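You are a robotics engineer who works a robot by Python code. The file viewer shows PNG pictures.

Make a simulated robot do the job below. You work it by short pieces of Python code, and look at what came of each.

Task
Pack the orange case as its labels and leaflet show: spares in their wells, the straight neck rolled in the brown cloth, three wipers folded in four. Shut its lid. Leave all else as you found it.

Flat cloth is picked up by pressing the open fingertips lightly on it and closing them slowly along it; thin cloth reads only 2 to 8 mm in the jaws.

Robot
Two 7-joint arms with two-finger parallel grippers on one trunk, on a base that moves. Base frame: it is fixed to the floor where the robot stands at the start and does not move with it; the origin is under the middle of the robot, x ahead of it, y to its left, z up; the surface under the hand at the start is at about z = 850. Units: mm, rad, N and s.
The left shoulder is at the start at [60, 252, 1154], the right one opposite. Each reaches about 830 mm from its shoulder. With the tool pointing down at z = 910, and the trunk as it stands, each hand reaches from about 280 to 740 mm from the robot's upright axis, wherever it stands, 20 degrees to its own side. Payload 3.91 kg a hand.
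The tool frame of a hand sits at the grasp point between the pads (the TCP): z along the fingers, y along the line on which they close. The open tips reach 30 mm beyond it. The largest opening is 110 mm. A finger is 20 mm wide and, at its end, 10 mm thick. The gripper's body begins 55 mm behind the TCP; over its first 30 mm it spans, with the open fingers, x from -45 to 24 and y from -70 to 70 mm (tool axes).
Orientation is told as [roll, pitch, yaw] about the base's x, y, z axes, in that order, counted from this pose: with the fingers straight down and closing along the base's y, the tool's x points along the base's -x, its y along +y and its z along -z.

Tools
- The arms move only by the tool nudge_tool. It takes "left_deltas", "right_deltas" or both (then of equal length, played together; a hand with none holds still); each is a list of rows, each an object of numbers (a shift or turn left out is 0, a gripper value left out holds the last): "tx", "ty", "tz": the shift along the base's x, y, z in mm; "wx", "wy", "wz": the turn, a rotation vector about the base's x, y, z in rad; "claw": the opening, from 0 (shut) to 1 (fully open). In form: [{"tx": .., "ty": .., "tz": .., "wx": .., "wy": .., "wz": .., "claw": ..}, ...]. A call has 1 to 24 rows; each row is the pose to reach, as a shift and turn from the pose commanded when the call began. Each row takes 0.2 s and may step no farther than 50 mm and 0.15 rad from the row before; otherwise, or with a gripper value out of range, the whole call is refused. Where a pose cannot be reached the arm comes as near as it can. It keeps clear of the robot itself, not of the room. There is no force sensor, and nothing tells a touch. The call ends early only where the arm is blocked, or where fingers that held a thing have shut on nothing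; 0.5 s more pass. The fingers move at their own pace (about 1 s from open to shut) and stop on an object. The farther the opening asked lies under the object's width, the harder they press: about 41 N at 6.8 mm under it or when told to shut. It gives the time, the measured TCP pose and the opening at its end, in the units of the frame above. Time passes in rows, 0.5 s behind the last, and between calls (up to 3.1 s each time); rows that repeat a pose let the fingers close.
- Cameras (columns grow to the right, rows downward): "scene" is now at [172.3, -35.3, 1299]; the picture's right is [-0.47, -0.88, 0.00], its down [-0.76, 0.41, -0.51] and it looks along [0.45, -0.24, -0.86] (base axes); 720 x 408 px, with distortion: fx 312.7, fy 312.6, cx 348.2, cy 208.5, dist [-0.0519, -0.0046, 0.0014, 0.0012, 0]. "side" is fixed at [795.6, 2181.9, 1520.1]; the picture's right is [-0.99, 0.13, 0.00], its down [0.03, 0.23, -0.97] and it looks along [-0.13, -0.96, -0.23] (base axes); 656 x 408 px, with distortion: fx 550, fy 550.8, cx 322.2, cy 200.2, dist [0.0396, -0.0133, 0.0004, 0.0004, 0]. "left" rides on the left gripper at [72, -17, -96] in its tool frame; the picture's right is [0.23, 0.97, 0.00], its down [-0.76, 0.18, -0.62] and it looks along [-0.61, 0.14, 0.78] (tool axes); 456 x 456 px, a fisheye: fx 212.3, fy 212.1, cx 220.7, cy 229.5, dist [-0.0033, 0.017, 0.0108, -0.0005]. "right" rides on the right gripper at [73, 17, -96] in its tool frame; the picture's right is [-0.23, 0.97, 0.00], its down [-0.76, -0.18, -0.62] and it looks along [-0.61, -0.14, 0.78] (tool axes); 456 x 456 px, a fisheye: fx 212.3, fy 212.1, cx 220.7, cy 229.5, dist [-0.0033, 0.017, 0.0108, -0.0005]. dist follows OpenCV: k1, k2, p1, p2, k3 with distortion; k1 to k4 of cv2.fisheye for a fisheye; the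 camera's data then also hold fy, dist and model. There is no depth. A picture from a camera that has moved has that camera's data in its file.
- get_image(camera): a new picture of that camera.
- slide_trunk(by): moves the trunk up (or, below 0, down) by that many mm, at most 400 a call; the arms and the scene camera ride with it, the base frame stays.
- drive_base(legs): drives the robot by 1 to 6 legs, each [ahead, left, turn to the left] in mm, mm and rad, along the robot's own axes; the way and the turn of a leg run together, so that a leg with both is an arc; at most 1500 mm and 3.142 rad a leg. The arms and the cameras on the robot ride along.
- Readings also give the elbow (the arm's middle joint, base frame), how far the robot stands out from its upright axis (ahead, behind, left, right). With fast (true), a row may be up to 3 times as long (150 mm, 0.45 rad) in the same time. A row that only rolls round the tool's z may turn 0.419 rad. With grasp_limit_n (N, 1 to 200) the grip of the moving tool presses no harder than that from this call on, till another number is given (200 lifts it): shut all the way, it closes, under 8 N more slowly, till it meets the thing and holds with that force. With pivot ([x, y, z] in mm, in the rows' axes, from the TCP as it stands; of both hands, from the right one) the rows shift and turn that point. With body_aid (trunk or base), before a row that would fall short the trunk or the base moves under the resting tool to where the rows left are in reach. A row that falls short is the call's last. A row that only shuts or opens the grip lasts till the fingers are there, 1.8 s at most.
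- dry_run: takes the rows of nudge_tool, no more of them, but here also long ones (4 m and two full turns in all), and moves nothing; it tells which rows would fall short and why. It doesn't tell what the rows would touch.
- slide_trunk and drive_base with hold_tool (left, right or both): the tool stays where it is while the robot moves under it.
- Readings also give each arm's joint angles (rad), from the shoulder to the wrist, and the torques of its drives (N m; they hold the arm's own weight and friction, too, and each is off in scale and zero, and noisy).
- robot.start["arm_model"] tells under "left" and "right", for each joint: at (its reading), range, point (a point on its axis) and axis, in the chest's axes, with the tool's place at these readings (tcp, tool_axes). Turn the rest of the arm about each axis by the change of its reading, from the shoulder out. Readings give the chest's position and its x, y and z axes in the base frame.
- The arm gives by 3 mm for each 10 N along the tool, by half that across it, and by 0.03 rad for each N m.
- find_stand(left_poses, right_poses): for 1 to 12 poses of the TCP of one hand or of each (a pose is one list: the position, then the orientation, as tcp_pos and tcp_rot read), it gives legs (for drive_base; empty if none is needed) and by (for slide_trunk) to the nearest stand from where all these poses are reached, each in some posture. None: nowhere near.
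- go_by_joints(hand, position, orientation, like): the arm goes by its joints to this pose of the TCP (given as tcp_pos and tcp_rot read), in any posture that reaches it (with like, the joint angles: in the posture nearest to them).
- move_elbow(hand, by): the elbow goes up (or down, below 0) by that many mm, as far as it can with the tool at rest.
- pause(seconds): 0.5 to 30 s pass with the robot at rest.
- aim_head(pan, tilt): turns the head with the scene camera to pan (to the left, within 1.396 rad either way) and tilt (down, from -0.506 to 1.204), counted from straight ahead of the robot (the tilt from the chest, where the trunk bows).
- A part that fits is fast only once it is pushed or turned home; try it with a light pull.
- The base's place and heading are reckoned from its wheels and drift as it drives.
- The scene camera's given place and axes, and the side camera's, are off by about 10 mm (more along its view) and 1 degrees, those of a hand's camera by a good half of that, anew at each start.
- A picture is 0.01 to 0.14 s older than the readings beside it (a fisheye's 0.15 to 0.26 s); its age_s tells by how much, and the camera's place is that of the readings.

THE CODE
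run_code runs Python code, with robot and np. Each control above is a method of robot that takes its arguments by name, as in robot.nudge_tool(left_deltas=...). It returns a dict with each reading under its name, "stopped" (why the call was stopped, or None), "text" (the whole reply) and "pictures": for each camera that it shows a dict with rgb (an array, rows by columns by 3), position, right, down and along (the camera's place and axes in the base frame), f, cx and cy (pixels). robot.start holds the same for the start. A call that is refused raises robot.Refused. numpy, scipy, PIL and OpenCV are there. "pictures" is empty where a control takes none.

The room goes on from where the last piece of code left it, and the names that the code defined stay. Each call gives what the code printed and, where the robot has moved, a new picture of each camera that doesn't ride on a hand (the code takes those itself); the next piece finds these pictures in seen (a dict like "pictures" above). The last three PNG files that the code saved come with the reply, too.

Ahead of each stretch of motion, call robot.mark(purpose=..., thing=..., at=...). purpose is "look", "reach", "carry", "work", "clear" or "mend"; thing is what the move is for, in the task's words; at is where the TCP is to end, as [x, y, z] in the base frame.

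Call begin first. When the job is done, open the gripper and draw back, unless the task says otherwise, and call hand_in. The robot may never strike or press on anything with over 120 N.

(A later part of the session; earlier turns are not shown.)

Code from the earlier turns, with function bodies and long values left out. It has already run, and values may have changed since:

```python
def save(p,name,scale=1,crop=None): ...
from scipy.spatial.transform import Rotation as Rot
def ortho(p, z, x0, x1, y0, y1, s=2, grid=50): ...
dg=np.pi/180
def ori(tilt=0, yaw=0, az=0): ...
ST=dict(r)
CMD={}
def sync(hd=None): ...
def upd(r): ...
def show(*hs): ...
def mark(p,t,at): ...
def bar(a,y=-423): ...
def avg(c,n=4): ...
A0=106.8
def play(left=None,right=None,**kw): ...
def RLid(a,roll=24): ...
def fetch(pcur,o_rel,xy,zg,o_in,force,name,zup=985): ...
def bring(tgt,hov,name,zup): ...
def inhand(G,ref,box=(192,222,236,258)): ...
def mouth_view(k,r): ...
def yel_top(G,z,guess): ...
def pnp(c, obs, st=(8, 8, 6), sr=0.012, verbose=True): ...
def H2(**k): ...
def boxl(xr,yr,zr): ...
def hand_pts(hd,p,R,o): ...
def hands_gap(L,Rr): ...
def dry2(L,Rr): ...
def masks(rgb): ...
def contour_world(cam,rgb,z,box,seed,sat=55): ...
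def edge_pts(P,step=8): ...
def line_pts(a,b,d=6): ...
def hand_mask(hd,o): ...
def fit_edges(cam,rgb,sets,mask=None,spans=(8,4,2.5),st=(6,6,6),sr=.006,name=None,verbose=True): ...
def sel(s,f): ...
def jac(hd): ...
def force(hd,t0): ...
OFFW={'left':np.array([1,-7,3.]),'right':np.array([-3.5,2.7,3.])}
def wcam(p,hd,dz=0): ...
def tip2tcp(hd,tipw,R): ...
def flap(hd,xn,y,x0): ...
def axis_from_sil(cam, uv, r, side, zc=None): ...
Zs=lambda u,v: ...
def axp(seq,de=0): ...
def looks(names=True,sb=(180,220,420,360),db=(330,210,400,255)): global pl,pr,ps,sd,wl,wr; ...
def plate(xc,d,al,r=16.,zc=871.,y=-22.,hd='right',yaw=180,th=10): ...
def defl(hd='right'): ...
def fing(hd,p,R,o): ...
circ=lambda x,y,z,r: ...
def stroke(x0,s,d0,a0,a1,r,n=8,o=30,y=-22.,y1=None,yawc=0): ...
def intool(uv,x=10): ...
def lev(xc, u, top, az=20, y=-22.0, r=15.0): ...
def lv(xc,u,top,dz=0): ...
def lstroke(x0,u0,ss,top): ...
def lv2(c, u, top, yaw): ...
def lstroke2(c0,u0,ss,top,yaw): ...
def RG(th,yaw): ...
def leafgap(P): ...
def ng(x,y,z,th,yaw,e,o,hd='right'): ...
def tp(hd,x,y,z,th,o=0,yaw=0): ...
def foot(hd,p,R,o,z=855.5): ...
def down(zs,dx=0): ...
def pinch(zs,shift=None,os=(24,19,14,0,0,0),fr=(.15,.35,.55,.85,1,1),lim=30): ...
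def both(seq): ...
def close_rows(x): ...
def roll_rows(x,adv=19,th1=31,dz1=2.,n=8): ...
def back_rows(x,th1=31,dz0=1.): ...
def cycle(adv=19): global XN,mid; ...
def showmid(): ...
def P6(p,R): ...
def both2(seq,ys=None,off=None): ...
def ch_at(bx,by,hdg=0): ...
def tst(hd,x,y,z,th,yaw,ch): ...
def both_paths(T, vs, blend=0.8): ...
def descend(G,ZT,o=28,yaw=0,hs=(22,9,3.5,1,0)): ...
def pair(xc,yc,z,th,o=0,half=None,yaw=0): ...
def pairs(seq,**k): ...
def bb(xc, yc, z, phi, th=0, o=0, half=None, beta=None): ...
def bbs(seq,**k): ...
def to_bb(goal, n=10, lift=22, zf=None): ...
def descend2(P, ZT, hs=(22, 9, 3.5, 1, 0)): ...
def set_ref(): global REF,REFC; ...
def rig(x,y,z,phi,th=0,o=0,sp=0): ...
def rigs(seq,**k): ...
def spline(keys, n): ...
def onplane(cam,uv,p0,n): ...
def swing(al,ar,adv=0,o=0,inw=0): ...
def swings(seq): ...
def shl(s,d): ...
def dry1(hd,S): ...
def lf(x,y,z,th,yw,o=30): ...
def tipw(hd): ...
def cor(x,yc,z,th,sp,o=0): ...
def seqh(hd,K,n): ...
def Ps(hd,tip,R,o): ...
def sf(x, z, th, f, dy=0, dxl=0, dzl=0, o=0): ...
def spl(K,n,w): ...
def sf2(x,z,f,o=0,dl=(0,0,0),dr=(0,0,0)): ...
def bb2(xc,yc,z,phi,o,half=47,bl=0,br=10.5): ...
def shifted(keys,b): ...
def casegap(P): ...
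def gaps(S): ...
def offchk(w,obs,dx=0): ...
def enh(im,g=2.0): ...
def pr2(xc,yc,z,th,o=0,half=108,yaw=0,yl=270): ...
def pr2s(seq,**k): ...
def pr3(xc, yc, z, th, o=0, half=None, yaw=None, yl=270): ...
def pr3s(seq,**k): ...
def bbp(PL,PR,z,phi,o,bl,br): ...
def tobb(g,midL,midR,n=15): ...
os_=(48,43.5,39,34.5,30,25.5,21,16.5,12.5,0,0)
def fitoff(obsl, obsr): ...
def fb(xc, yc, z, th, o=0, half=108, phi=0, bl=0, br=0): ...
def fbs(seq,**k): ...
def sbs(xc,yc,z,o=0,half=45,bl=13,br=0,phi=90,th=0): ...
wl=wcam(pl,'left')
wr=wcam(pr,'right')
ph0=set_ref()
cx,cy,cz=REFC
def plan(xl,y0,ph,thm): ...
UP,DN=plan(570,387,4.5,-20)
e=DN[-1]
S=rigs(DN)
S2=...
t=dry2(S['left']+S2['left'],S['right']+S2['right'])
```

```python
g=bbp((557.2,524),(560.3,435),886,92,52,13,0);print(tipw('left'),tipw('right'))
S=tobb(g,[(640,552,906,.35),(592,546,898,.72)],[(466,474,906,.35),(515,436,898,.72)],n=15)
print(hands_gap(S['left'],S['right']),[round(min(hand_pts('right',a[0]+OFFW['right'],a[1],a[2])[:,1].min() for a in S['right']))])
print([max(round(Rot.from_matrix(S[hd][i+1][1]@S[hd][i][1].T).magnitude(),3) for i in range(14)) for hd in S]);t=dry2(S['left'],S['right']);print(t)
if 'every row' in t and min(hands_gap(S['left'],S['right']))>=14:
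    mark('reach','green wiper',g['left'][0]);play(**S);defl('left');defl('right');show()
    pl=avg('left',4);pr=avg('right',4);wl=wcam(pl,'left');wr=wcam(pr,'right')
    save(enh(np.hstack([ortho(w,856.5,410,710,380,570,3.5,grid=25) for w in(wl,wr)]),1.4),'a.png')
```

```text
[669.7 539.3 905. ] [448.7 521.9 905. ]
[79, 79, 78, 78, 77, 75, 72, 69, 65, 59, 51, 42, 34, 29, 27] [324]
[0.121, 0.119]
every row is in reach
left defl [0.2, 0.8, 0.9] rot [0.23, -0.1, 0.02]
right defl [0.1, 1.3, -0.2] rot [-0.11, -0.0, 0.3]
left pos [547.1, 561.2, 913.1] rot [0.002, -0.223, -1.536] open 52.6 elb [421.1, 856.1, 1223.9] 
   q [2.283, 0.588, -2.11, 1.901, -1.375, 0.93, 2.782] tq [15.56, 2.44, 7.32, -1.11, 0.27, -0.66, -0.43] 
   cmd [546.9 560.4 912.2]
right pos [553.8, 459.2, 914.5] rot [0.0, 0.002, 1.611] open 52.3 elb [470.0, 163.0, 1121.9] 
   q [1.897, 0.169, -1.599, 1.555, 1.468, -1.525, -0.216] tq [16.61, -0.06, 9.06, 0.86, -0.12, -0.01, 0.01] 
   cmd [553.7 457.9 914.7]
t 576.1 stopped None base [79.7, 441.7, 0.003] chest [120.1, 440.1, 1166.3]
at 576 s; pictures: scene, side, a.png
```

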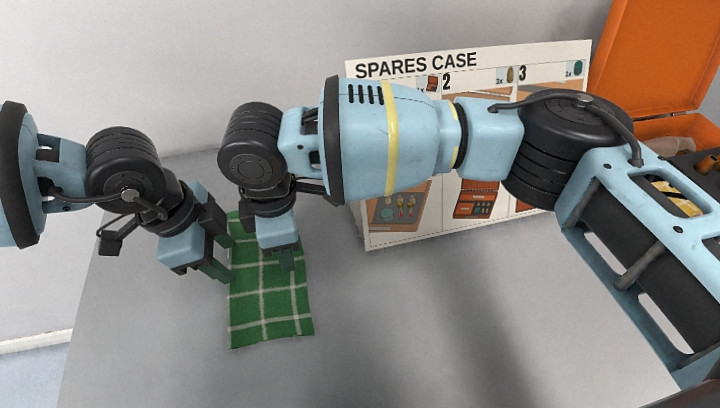

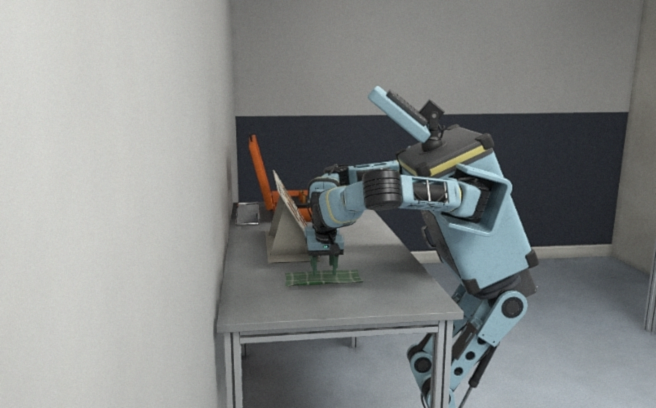

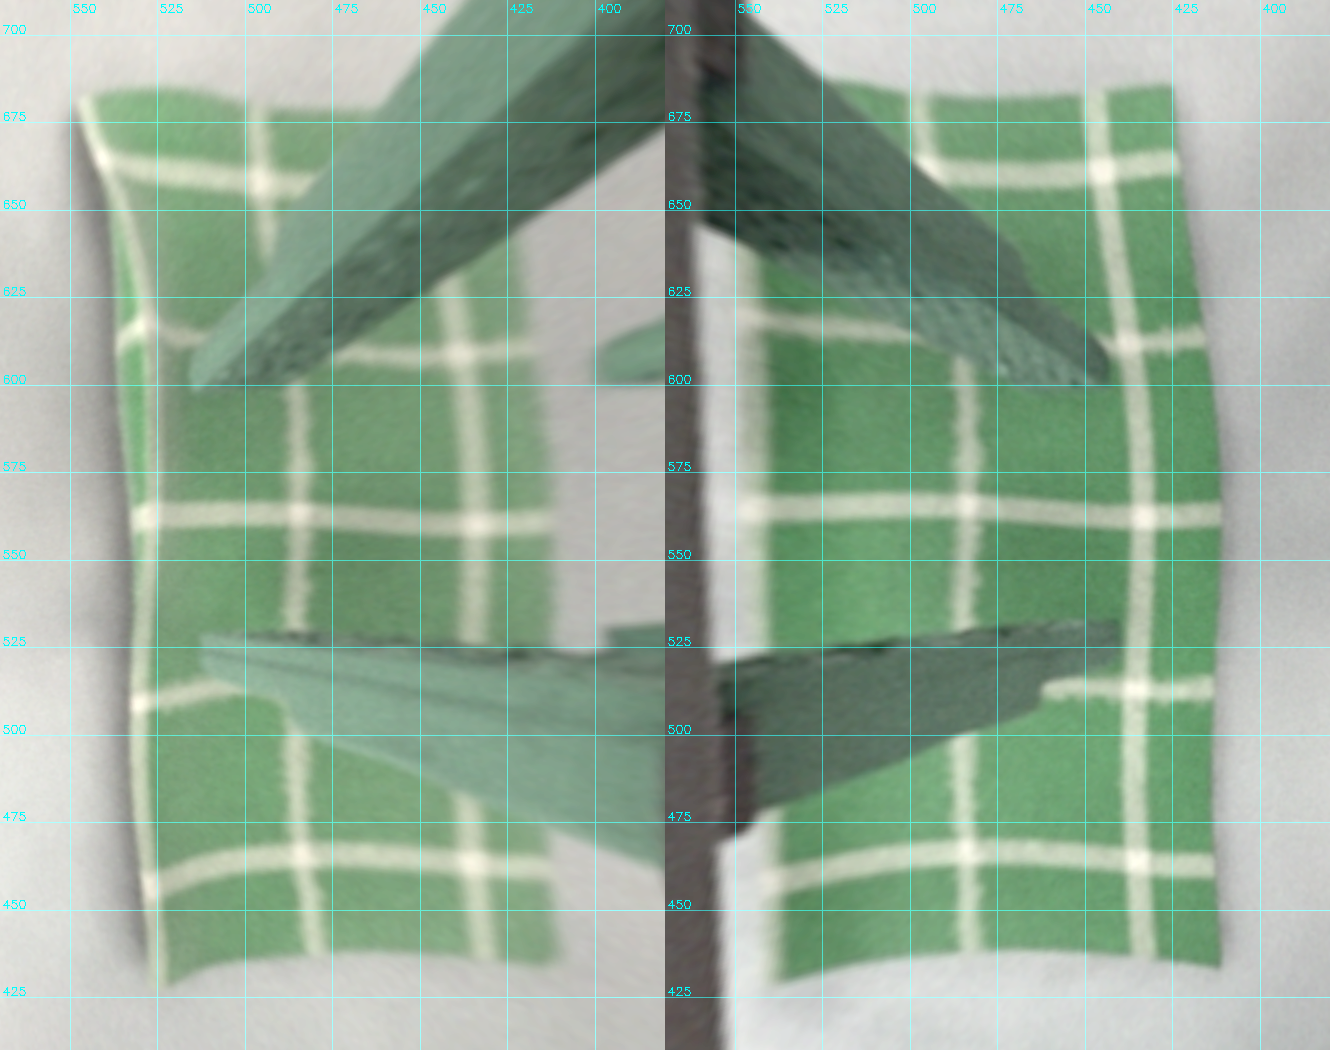

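```python
S=descend2({'left':(557.7,522),'right':(560.2,436)},{'left':881.3,'right':882.7},hs=(20,8,3,0))
print(hands_gap(S['left'],S['right']));t=dry2(S['left'],S['right']);print(t)
if 'every row' in t:
    play(**S);defl('left');defl('right')
    pl=avg('left',4);pr=avg('right',4);wl=wcam(pl,'left');wr=wcam(pr,'right')
    A0_=enh(np.hstack([ortho(w,856.5,415,705,395,560,2.8,grid=25) for w in(wl,wr)]),1.4);save(A0_,'a.png')
```

```text
[26, 24, 24, 24]
every row is in reach
left defl [0.6, 0.1, 3.1] rot [0.23, -0.22, -0.07]
right defl [-0.1, 0.9, 2.8] rot [-0.11, -0.12, 0.19]
at 577 s; pictures: scene, side, a.png
```

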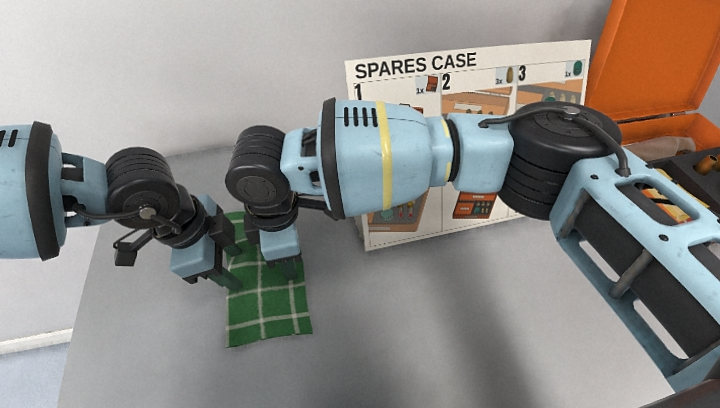

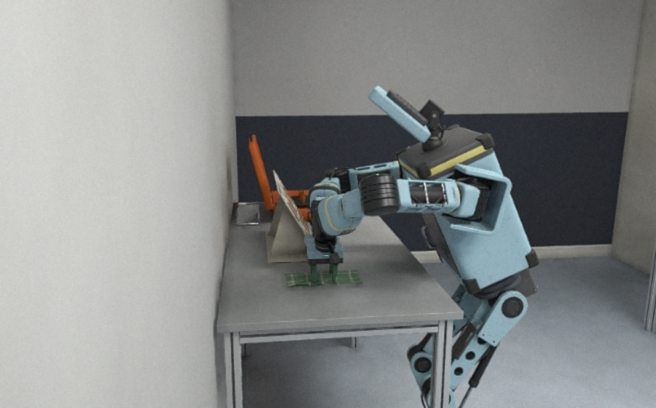

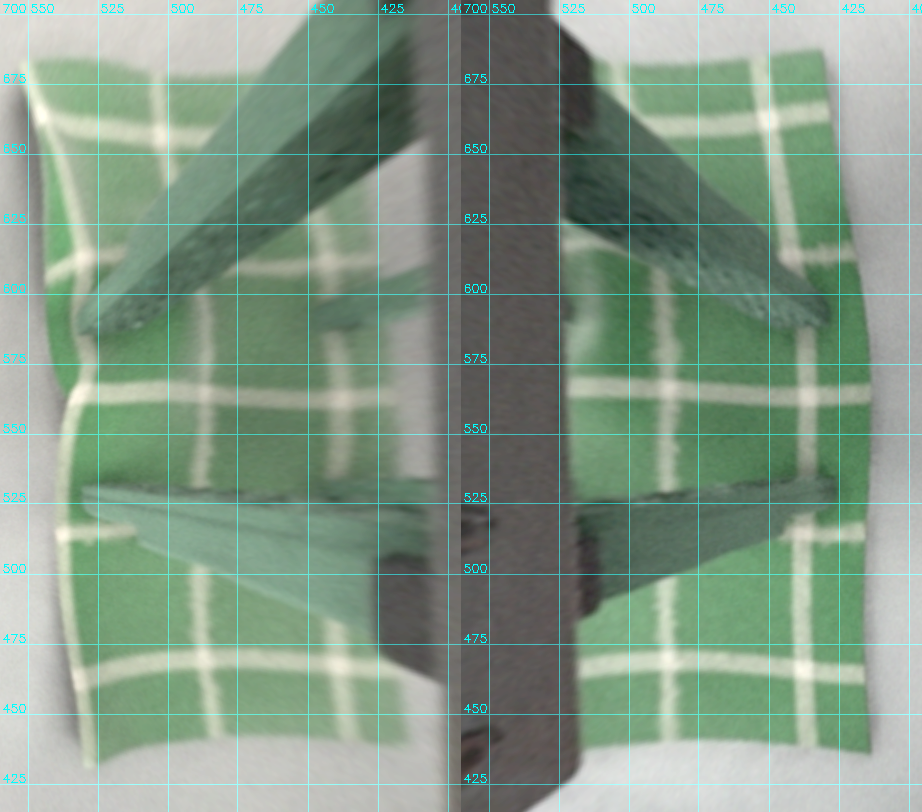

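```python
mark('work','green wiper',CMD['left'][0])
pinch({'left':881.7,'right':883.0},shift=(0,0,-0.8),os=os_,fr=list(np.linspace(.1,1,10))+[1])
defl('left');defl('right');show()
pl=avg('left',4);pr=avg('right',4);wl=wcam(pl,'left');wr=wcam(pr,'right')
A1_=enh(np.hstack([ortho(w,856.5,415,705,395,560,2.8,grid=25) for w in(wl,wr)]),1.4);save(np.hstack([A0_,A1_]),'a.png')
```

```text
left defl [0.7, 0.1, 4.1] rot [-0.52, -0.18, -0.25]
right defl [0.0, 1.7, 3.2] rot [-0.11, -0.0, 0.07]
left pos [548.1, 558.5, 885.0] rot [0.003, -0.236, -1.541] open 5.5 elb [427.1, 851.9, 1205.9] 
   q [2.22, 0.574, -2.126, 1.873, -1.426, 0.88, 2.784] tq [12.99, 2.51, 4.71, -0.86, 0.1, -0.16, -0.38] 
   cmd [547.4 558.4 880.9]
right pos [553.6, 460.6, 885.4] rot [0.0, 0.002, 1.607] open 4.3 elb [469.0, 166.0, 1108.9] 
   q [1.861, 0.159, -1.642, 1.531, 1.435, -1.475, -0.222] tq [14.45, -0.33, 6.9, 0.54, -0.19, -0.19, -0.09] 
   cmd [553.6 458.9 882.2]
t 581.9 stopped None base [79.7, 441.7, 0.003] chest [119.1, 440.1, 1166.7]
at 582 s; pictures: scene, side, a.png
```

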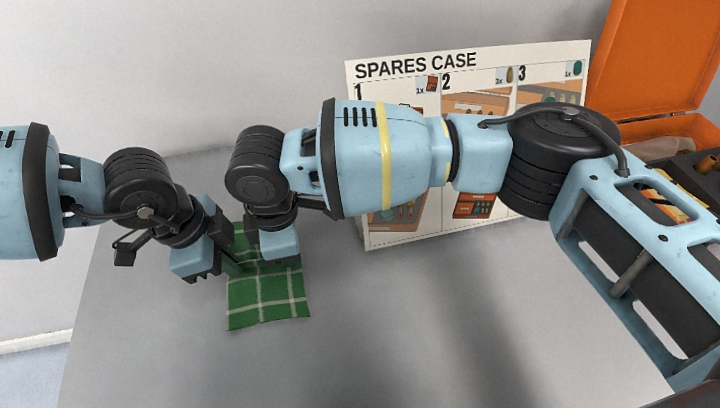

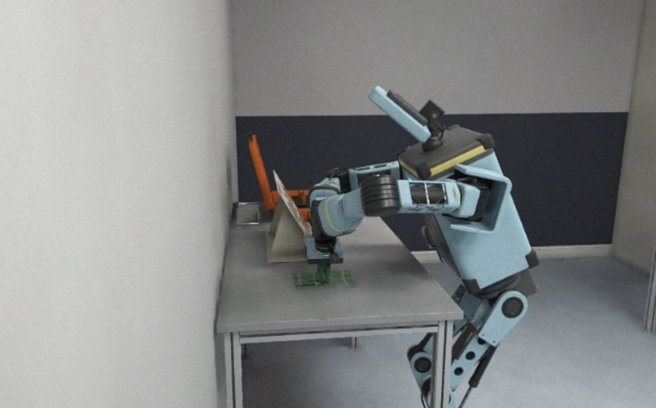

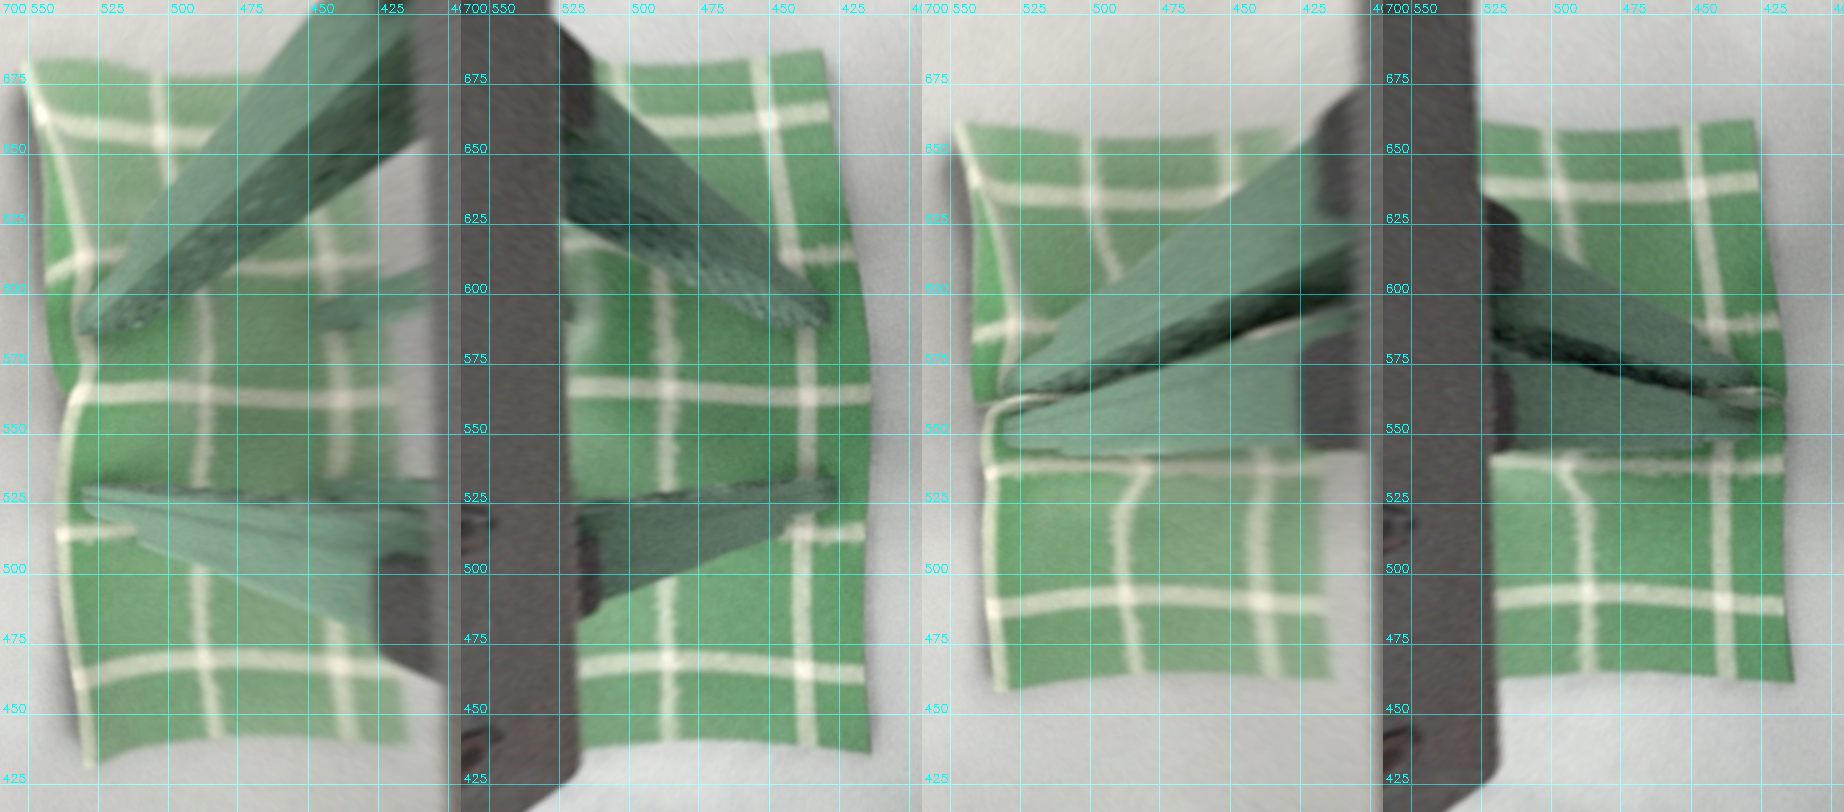

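```python
pL,pR=CMD['left'][0].copy(),CMD['right'][0].copy()
hs=[3,7,14,26,44,66,90,113,132,143]
L=[(pL+[0,-.5,z+(1.2 if z>5 else 0)],CMD['left'][1],0) for z in hs];Rr=[(pR+[0,.5,z+(0.6 if z>5 else 0)],CMD['right'][1],0) for z in hs]
t=dry2(L,Rr);print(t)
if 'every row' in t:
    play(left=L,right=Rr);defl('left');defl('right');show()
    looks(sb=(170,170,400,360),db=(290,225,360,290));ph0=set_ref()
print(A0)
```

```text
every row is in reach
left defl [0.4, 0.3, -0.0] rot [-0.24, 0.22, -0.34]
right defl [-0.1, 1.4, 0.1] rot [-0.11, -0.0, 0.07]
left pos [547.8, 558.2, 1025.1] rot [-0.004, -0.231, -1.541] open 3.5 elb [399.9, 865.9, 1272.1] 
   q [2.449, 0.625, -1.979, 1.895, -1.166, 1.127, 2.723] tq [15.52, 1.59, 7.36, -2.49, 0.31, -0.54, -0.35] 
   cmd [ 547.4  557.9 1025.1]
right pos [553.5, 460.8, 1025.9] rot [0.0, 0.002, 1.607] open 4.3 elb [471.0, 165.9, 1182.0] 
   q [2.061, 0.161, -1.477, 1.548, 1.628, -1.677, -0.211] tq [16.36, 0.48, 8.73, 0.03, -0.09, -0.09, -0.05] 
   cmd [ 553.6  459.4 1025.8]
t 584.9 stopped None base [79.7, 441.7, 0.003] chest [119.9, 440.3, 1167.5]
centre [559. 479. 998.] phi 91.7 spacing 85.0 dz 1.8
106.8
at 586 s; pictures: scene, side, lr.png, s.png, sd.png
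```

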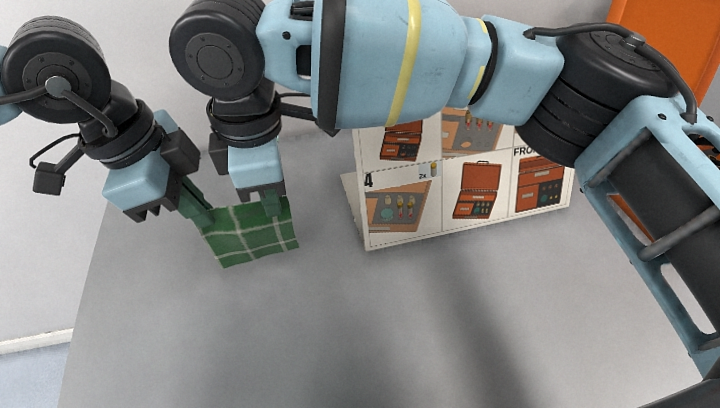

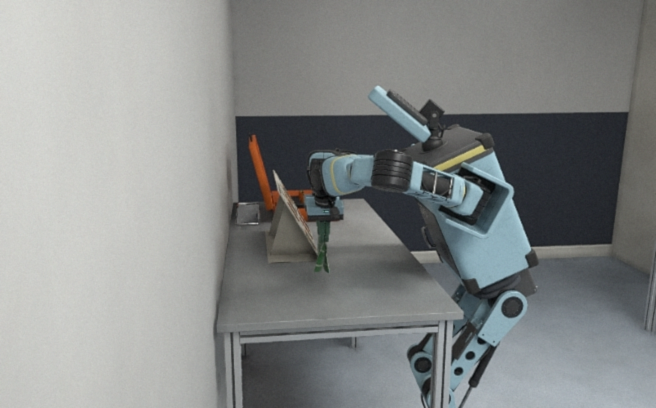

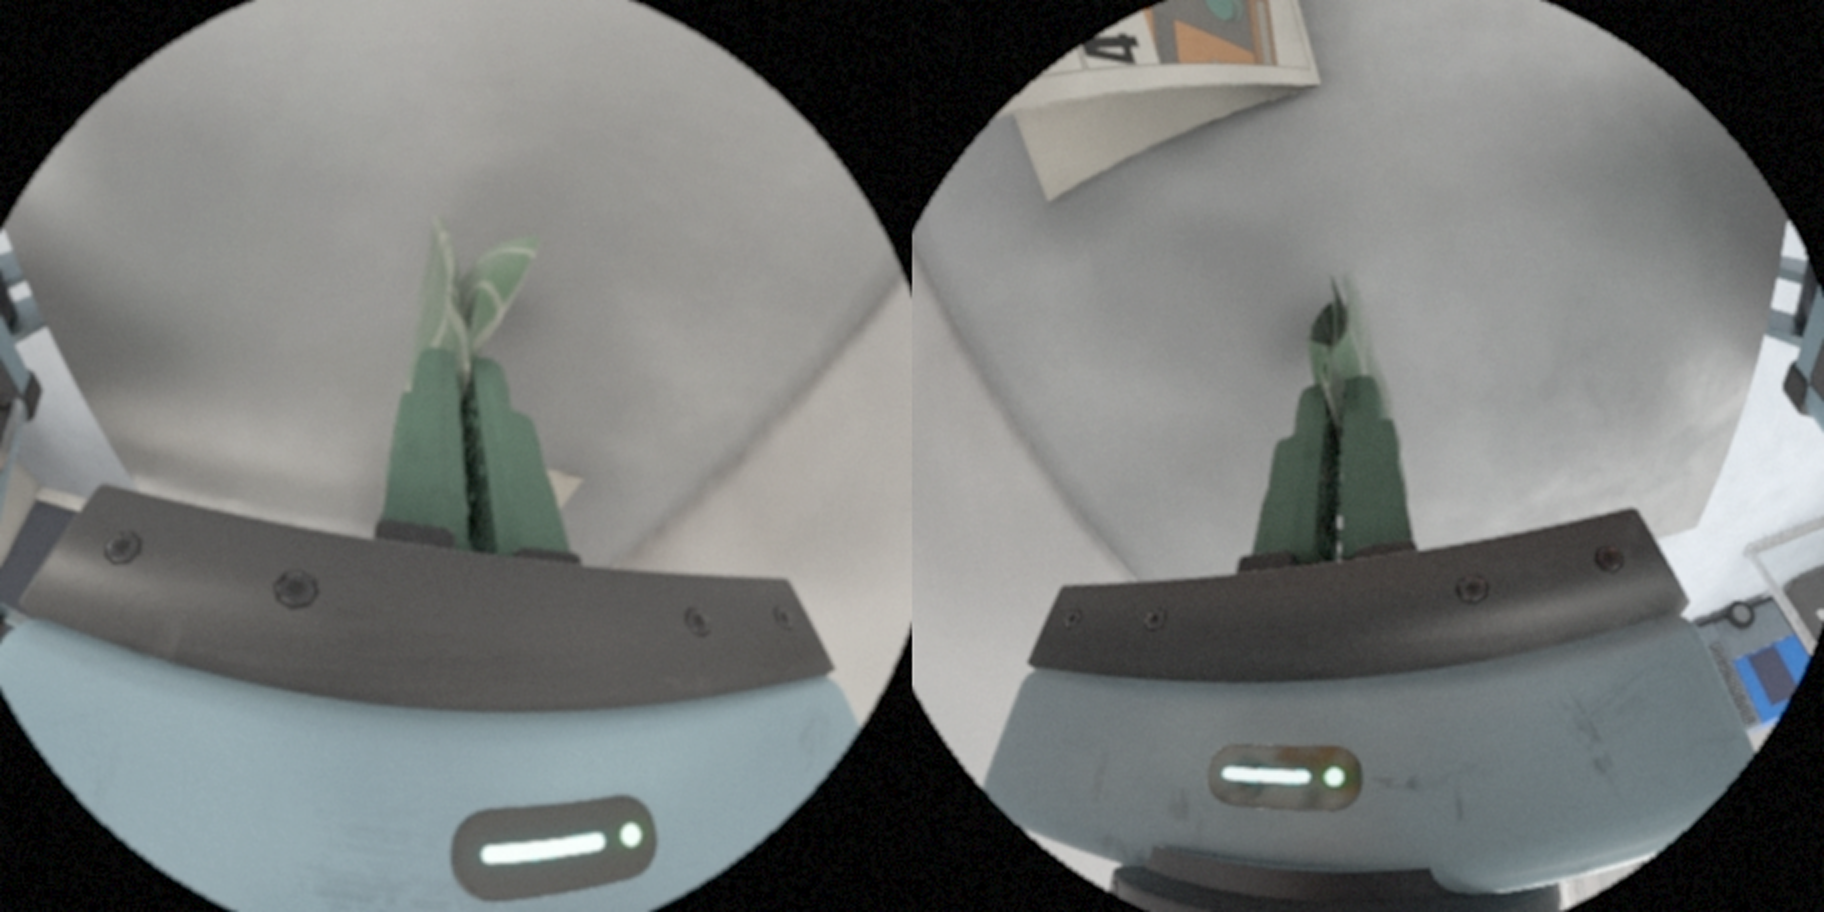

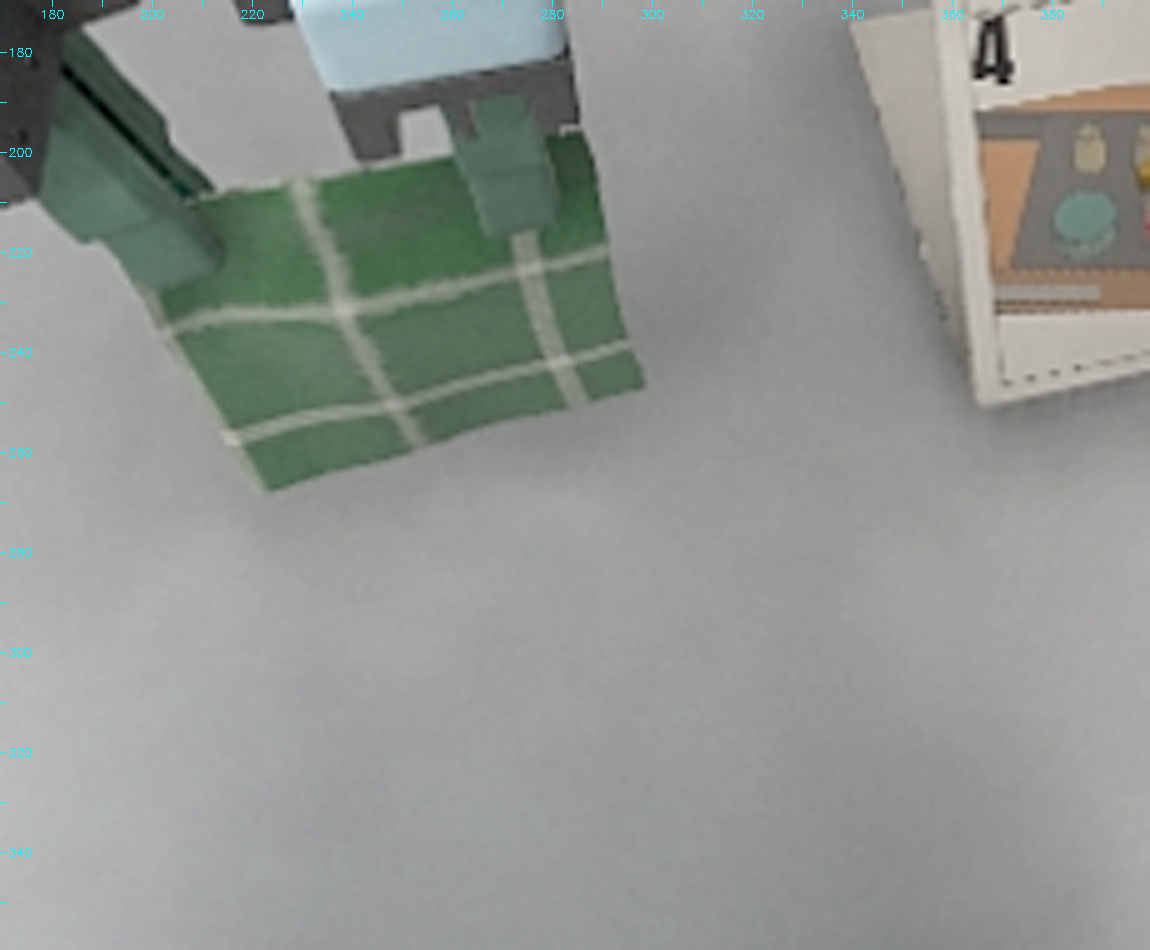

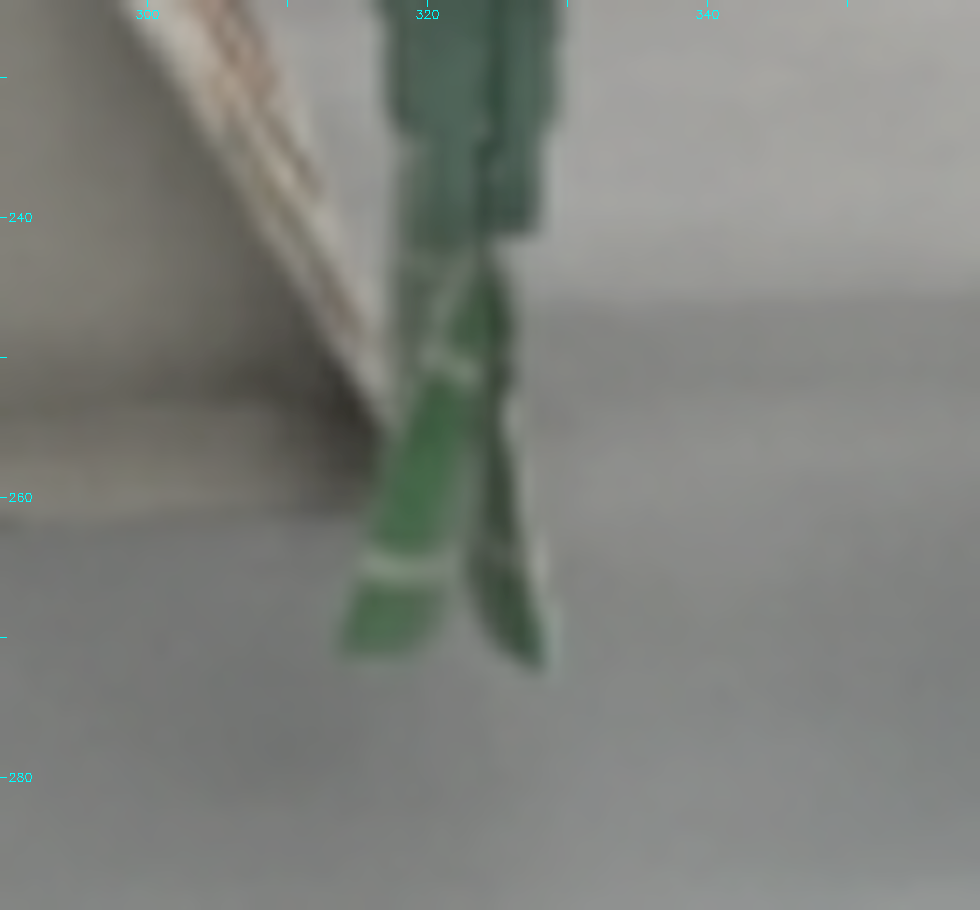

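```python
bt=np.array(ST['robot x, y, heading'][:2])+(OFFW['left'][:2]+OFFW['right'][:2])/2;print('true base',bt)
def sh(keys,b):
    d=np.array(b)-bt;return [(x-d[0],y-d[1],z,ph,th) for x,y,z,ph,th in keys]
BAY3=[(560,-317,1050,88,-14),(563,-317,1003,88,-22),(535,-317,985,88,-25),(505,-317,965,88,-25),(478,-317,935,88,-23),(458,-317,903,88,-20),(445,-317,935,88,-18)]
def lidS(b,angs=(A0,90,70,50,30,15,3.2)):
    d=np.array([*(np.array(b)-bt),0]);out=[]
    R=RLid(A0);out.append((bar(A0,-424)-R[:,2]*90-d-OFFW['right'],R,22))
    for a in angs:
        R=RLid(a);out.append((bar(a,-421)-R[:,2]*15-d-OFFW['right'],R,22))
    out.append((out[-1][0]-R[:,2]*42,R,22))
    return out
for b in [(85,-100),(85,-150),(85,-200),(60,-150),(60,-200),(85,-50),(90,0)]:
    S=rigs([(*REFC,ph0,0)]+sh(BAY3,b))
    print(b,'BAY:',dry2(S['left'],S['right']).replace('\n',' | ')[:130])
    d=np.array(b)-bt
    Lp=[Ps('left',(bt[0]+400,bt[1]+300,1050),ori(0,230),22)]
    print('    LID:',dry2(Lp,[Ps('right',(bt[0]+450,bt[1]-230,1150),RLid(50),22)]+lidS(b)).replace('\n',' | ')[:160])
```

```text
true base [ 88.  415.4]
(85, -100) BAY: right hand would fall short: row 6, 7, 8 (row 6: joint 4 at its end (1 is at the shoulder); short by 14.0 mm and 0.017 rad; the la
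    LID: right hand would fall short: row 7, 8, 9, 10 (row 7: joint 4 at its end (1 is at the shoulder); short by 16.0 mm and 0.0 rad; the last pose is in reach with the
(85, -150) BAY: left hand would fall short: row 8 (row 8: joint 6, 7 at its end (1 is at the shoulder); short by 10.0 mm and 0.017 rad; another po
    LID: right hand would fall short: row 7, 8, 9, 10 (row 7: joint 4 at its end (1 is at the shoulder); short by 50.0 mm and 0.017 rad; the last pose is in reach with t
(85, -200) BAY: left hand would fall short: row 8 (row 8: joint 6, 7 at its end (1 is at the shoulder); short by 17.0 mm and 0.017 rad; another po
    LID: right hand would fall short: row 7, 8, 9, 10 (row 7: joint 4 at its end (1 is at the shoulder); short by 68.0 mm and 0.035 rad; the last pose is in reach with t
(60, -150) BAY: every row is in reach
    LID: right hand would fall short: row 7, 8, 9, 10 (row 7: joint 4 at its end (1 is at the shoulder); short by 25.0 mm and 0.017 rad; the last pose is in reach with t
(60, -200) BAY: every row is in reach
    LID: right hand would fall short: row 7, 8, 9, 10 (row 7: joint 4 at its end (1 is at the shoulder); short by 44.0 mm and 0.017 rad; the last pose is in reach with t
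(85, -50) BAY: left hand would fall short: row 2, 4, 5, 6, 7, 8 (row 2: the arm would meet the robot's body; short by 15.0 mm and 0.017 rad; anot
    LID: right hand would fall short: row 8, 9, 10 (row 8: joint 4 at its end (1 is at the shoulder); short by 22.0 mm and 0.0 rad; the last pose is in reach with the tr
(90, 0) BAY: left hand would fall short: row 2, 3, 4, 5, 6, 7, 8 (row 2: the arm would meet the robot's body; short by 65.0 mm and 0.052 rad; n
    LID: every row is in reach
at 586 s; pictures: scene, side
```

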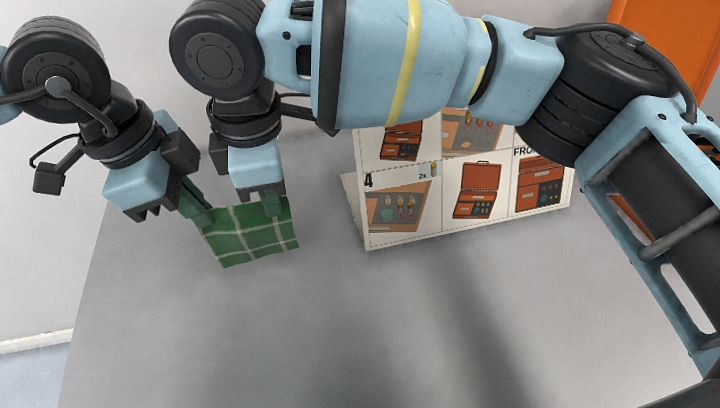

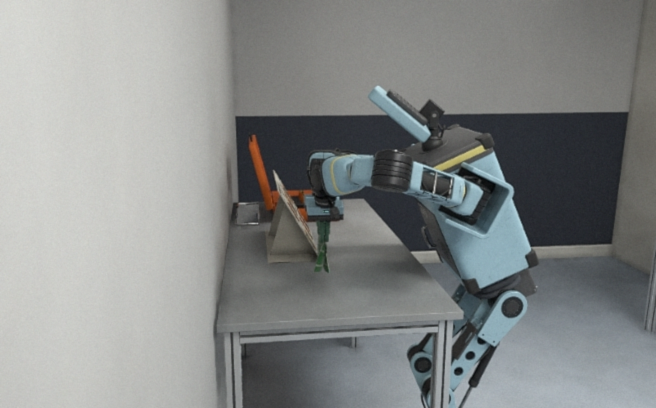

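```python
for b in [(30,-130),(30,-160),(15,-160),(15,-190),(0,-190),(0,-230),(-15,-230),(40,-110)]:
    S=rigs([(*REFC,ph0,0)]+sh(BAY3,b))
    print(b,'BAY:',dry2(S['left'],S['right']).replace('\n',' | ')[:130])
    Lp=[Ps('left',(bt[0]+400,bt[1]+300,1050),ori(0,230),22)]
    print('    LID:',dry2(Lp,[Ps('right',(bt[0]+450,bt[1]-230,1150),RLid(50),22)]+lidS(b)).replace('\n',' | ')[:160])
```

```text
(30, -130) BAY: every row is in reach
    LID: right hand would fall short: row 8, 9, 10 (row 8: joint 4 at its end (1 is at the shoulder); short by 55.0 mm and 0.017 rad; the last pose is in reach with the 
(30, -160) BAY: every row is in reach
    LID: right hand would fall short: row 8, 9, 10 (row 8: joint 4 at its end (1 is at the shoulder); short by 81.0 mm and 0.035 rad; the last pose is in reach with the 
(15, -160) BAY: every row is in reach
    LID: right hand would fall short: row 8, 9, 10 (row 8: joint 4 at its end (1 is at the shoulder); short by 55.0 mm and 0.017 rad; the last pose is in reach with the 
(15, -190) BAY: every row is in reach
    LID: right hand would fall short: row 8, 9, 10 (row 8: joint 4 at its end (1 is at the shoulder); short by 73.0 mm and 0.035 rad; the last pose is in reach with the 
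(0, -190) BAY: every row is in reach
    LID: right hand would fall short: row 3, 8, 9, 10 (row 3: the arm is stretched; short by 19.0 mm and 0.0 rad; the last pose is in reach with the trunk moved by -200.
(0, -230) BAY: every row is in reach
    LID: right hand would fall short: row 3, 8, 9, 10 (row 3: the arm is stretched; short by 10.0 mm and 0.0 rad; the last pose is in reach with the trunk moved by -250.
(-15, -230) BAY: every row is in reach
    LID: right hand would fall short: row 3, 8, 9, 10 (row 3: the arm is stretched; short by 56.0 mm and 0.0 rad; the last pose is in reach with the trunk moved by 50.0 
(40, -110) BAY: every row is in reach
    LID: right hand would fall short: row 8, 9, 10 (row 8: joint 4 at its end (1 is at the shoulder); short by 51.0 mm and 0.017 rad; the last pose is in reach with the
at 586 s; pictures: scene, side
```

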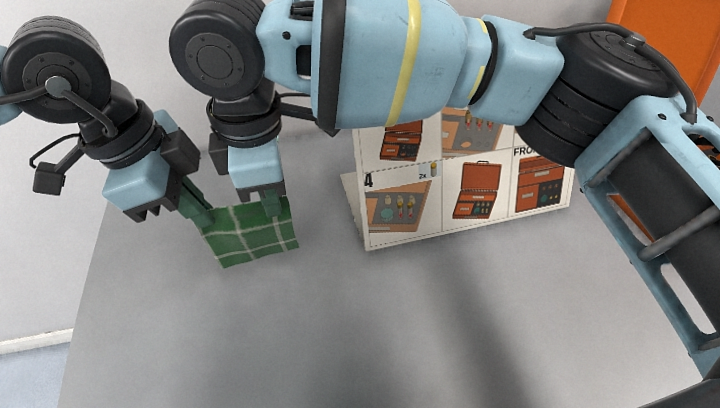

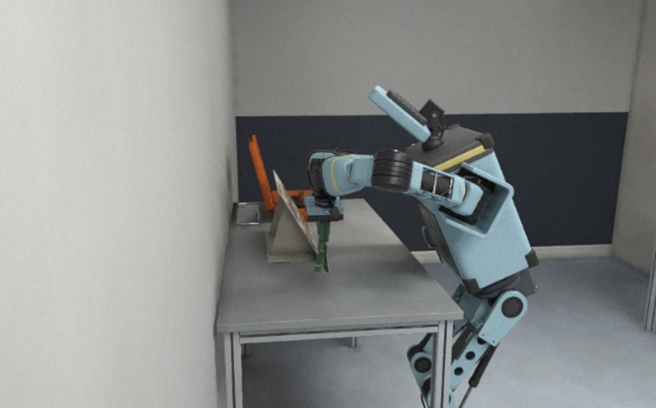

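```python
K=[(*REFC,ph0,0),(540,440,1030,90,-4),(522,330,1052,88,-10)]
S=rigs(spline(K,8));print([min(leafgap(hand_pts(hd,a[0]+OFFW[hd],a[1],a[2])) for a in S[hd]) for hd in S]);t=dry2(S['left'],S['right']);print(t)
if 'every row' in t:
    mark('carry','green wiper',[458,-317,930])
    if play(**S):
        defl('left');defl('right')
        r=upd(robot.drive_base(legs=[[-17.0,-596.0,0.0]]));sync()
    show();looks(sb=(260,130,520,340),db=(280,150,360,230));looks(sb=(260,130,520,340),db=(280,150,360,230))
```

```text
[999, 118]
every row is in reach
left defl [0.5, 0.4, 0.5] rot [-0.15, 0.07, 0.12]
right defl [0.1, 0.9, 0.2] rot [-0.17, 0.15, 0.1]
left pos [497.9, -183.2, 1077.6] rot [0.178, -0.227, -1.63] open 3.5 elb [395.1, 147.1, 1347.2] 
   q [2.648, 0.23, -1.946, 1.873, -1.15, 0.977, 3.009] tq [14.6, 6.36, 5.57, -4.02, 0.06, -0.39, -0.58] 
   cmd [ 497.9 -183.2 1077.6]
right pos [498.7, -281.2, 1080.3] rot [-0.173, 0.003, 1.552] open 4.3 elb [413.0, -579.1, 1209.2] 
   q [2.166, 0.637, -1.398, 2.082, 1.646, -1.728, -0.091] tq [14.37, -0.16, 8.25, -1.67, -0.29, -0.36, -0.04] 
   cmd [ 498.7 -281.2 1080.3]
t 593.9 stopped None base [66.5, -159.8, 0.009] chest [109.1, -155.9, 1165.8]
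at 596 s; pictures: scene, side, lr.png, s.png, sd.png
```

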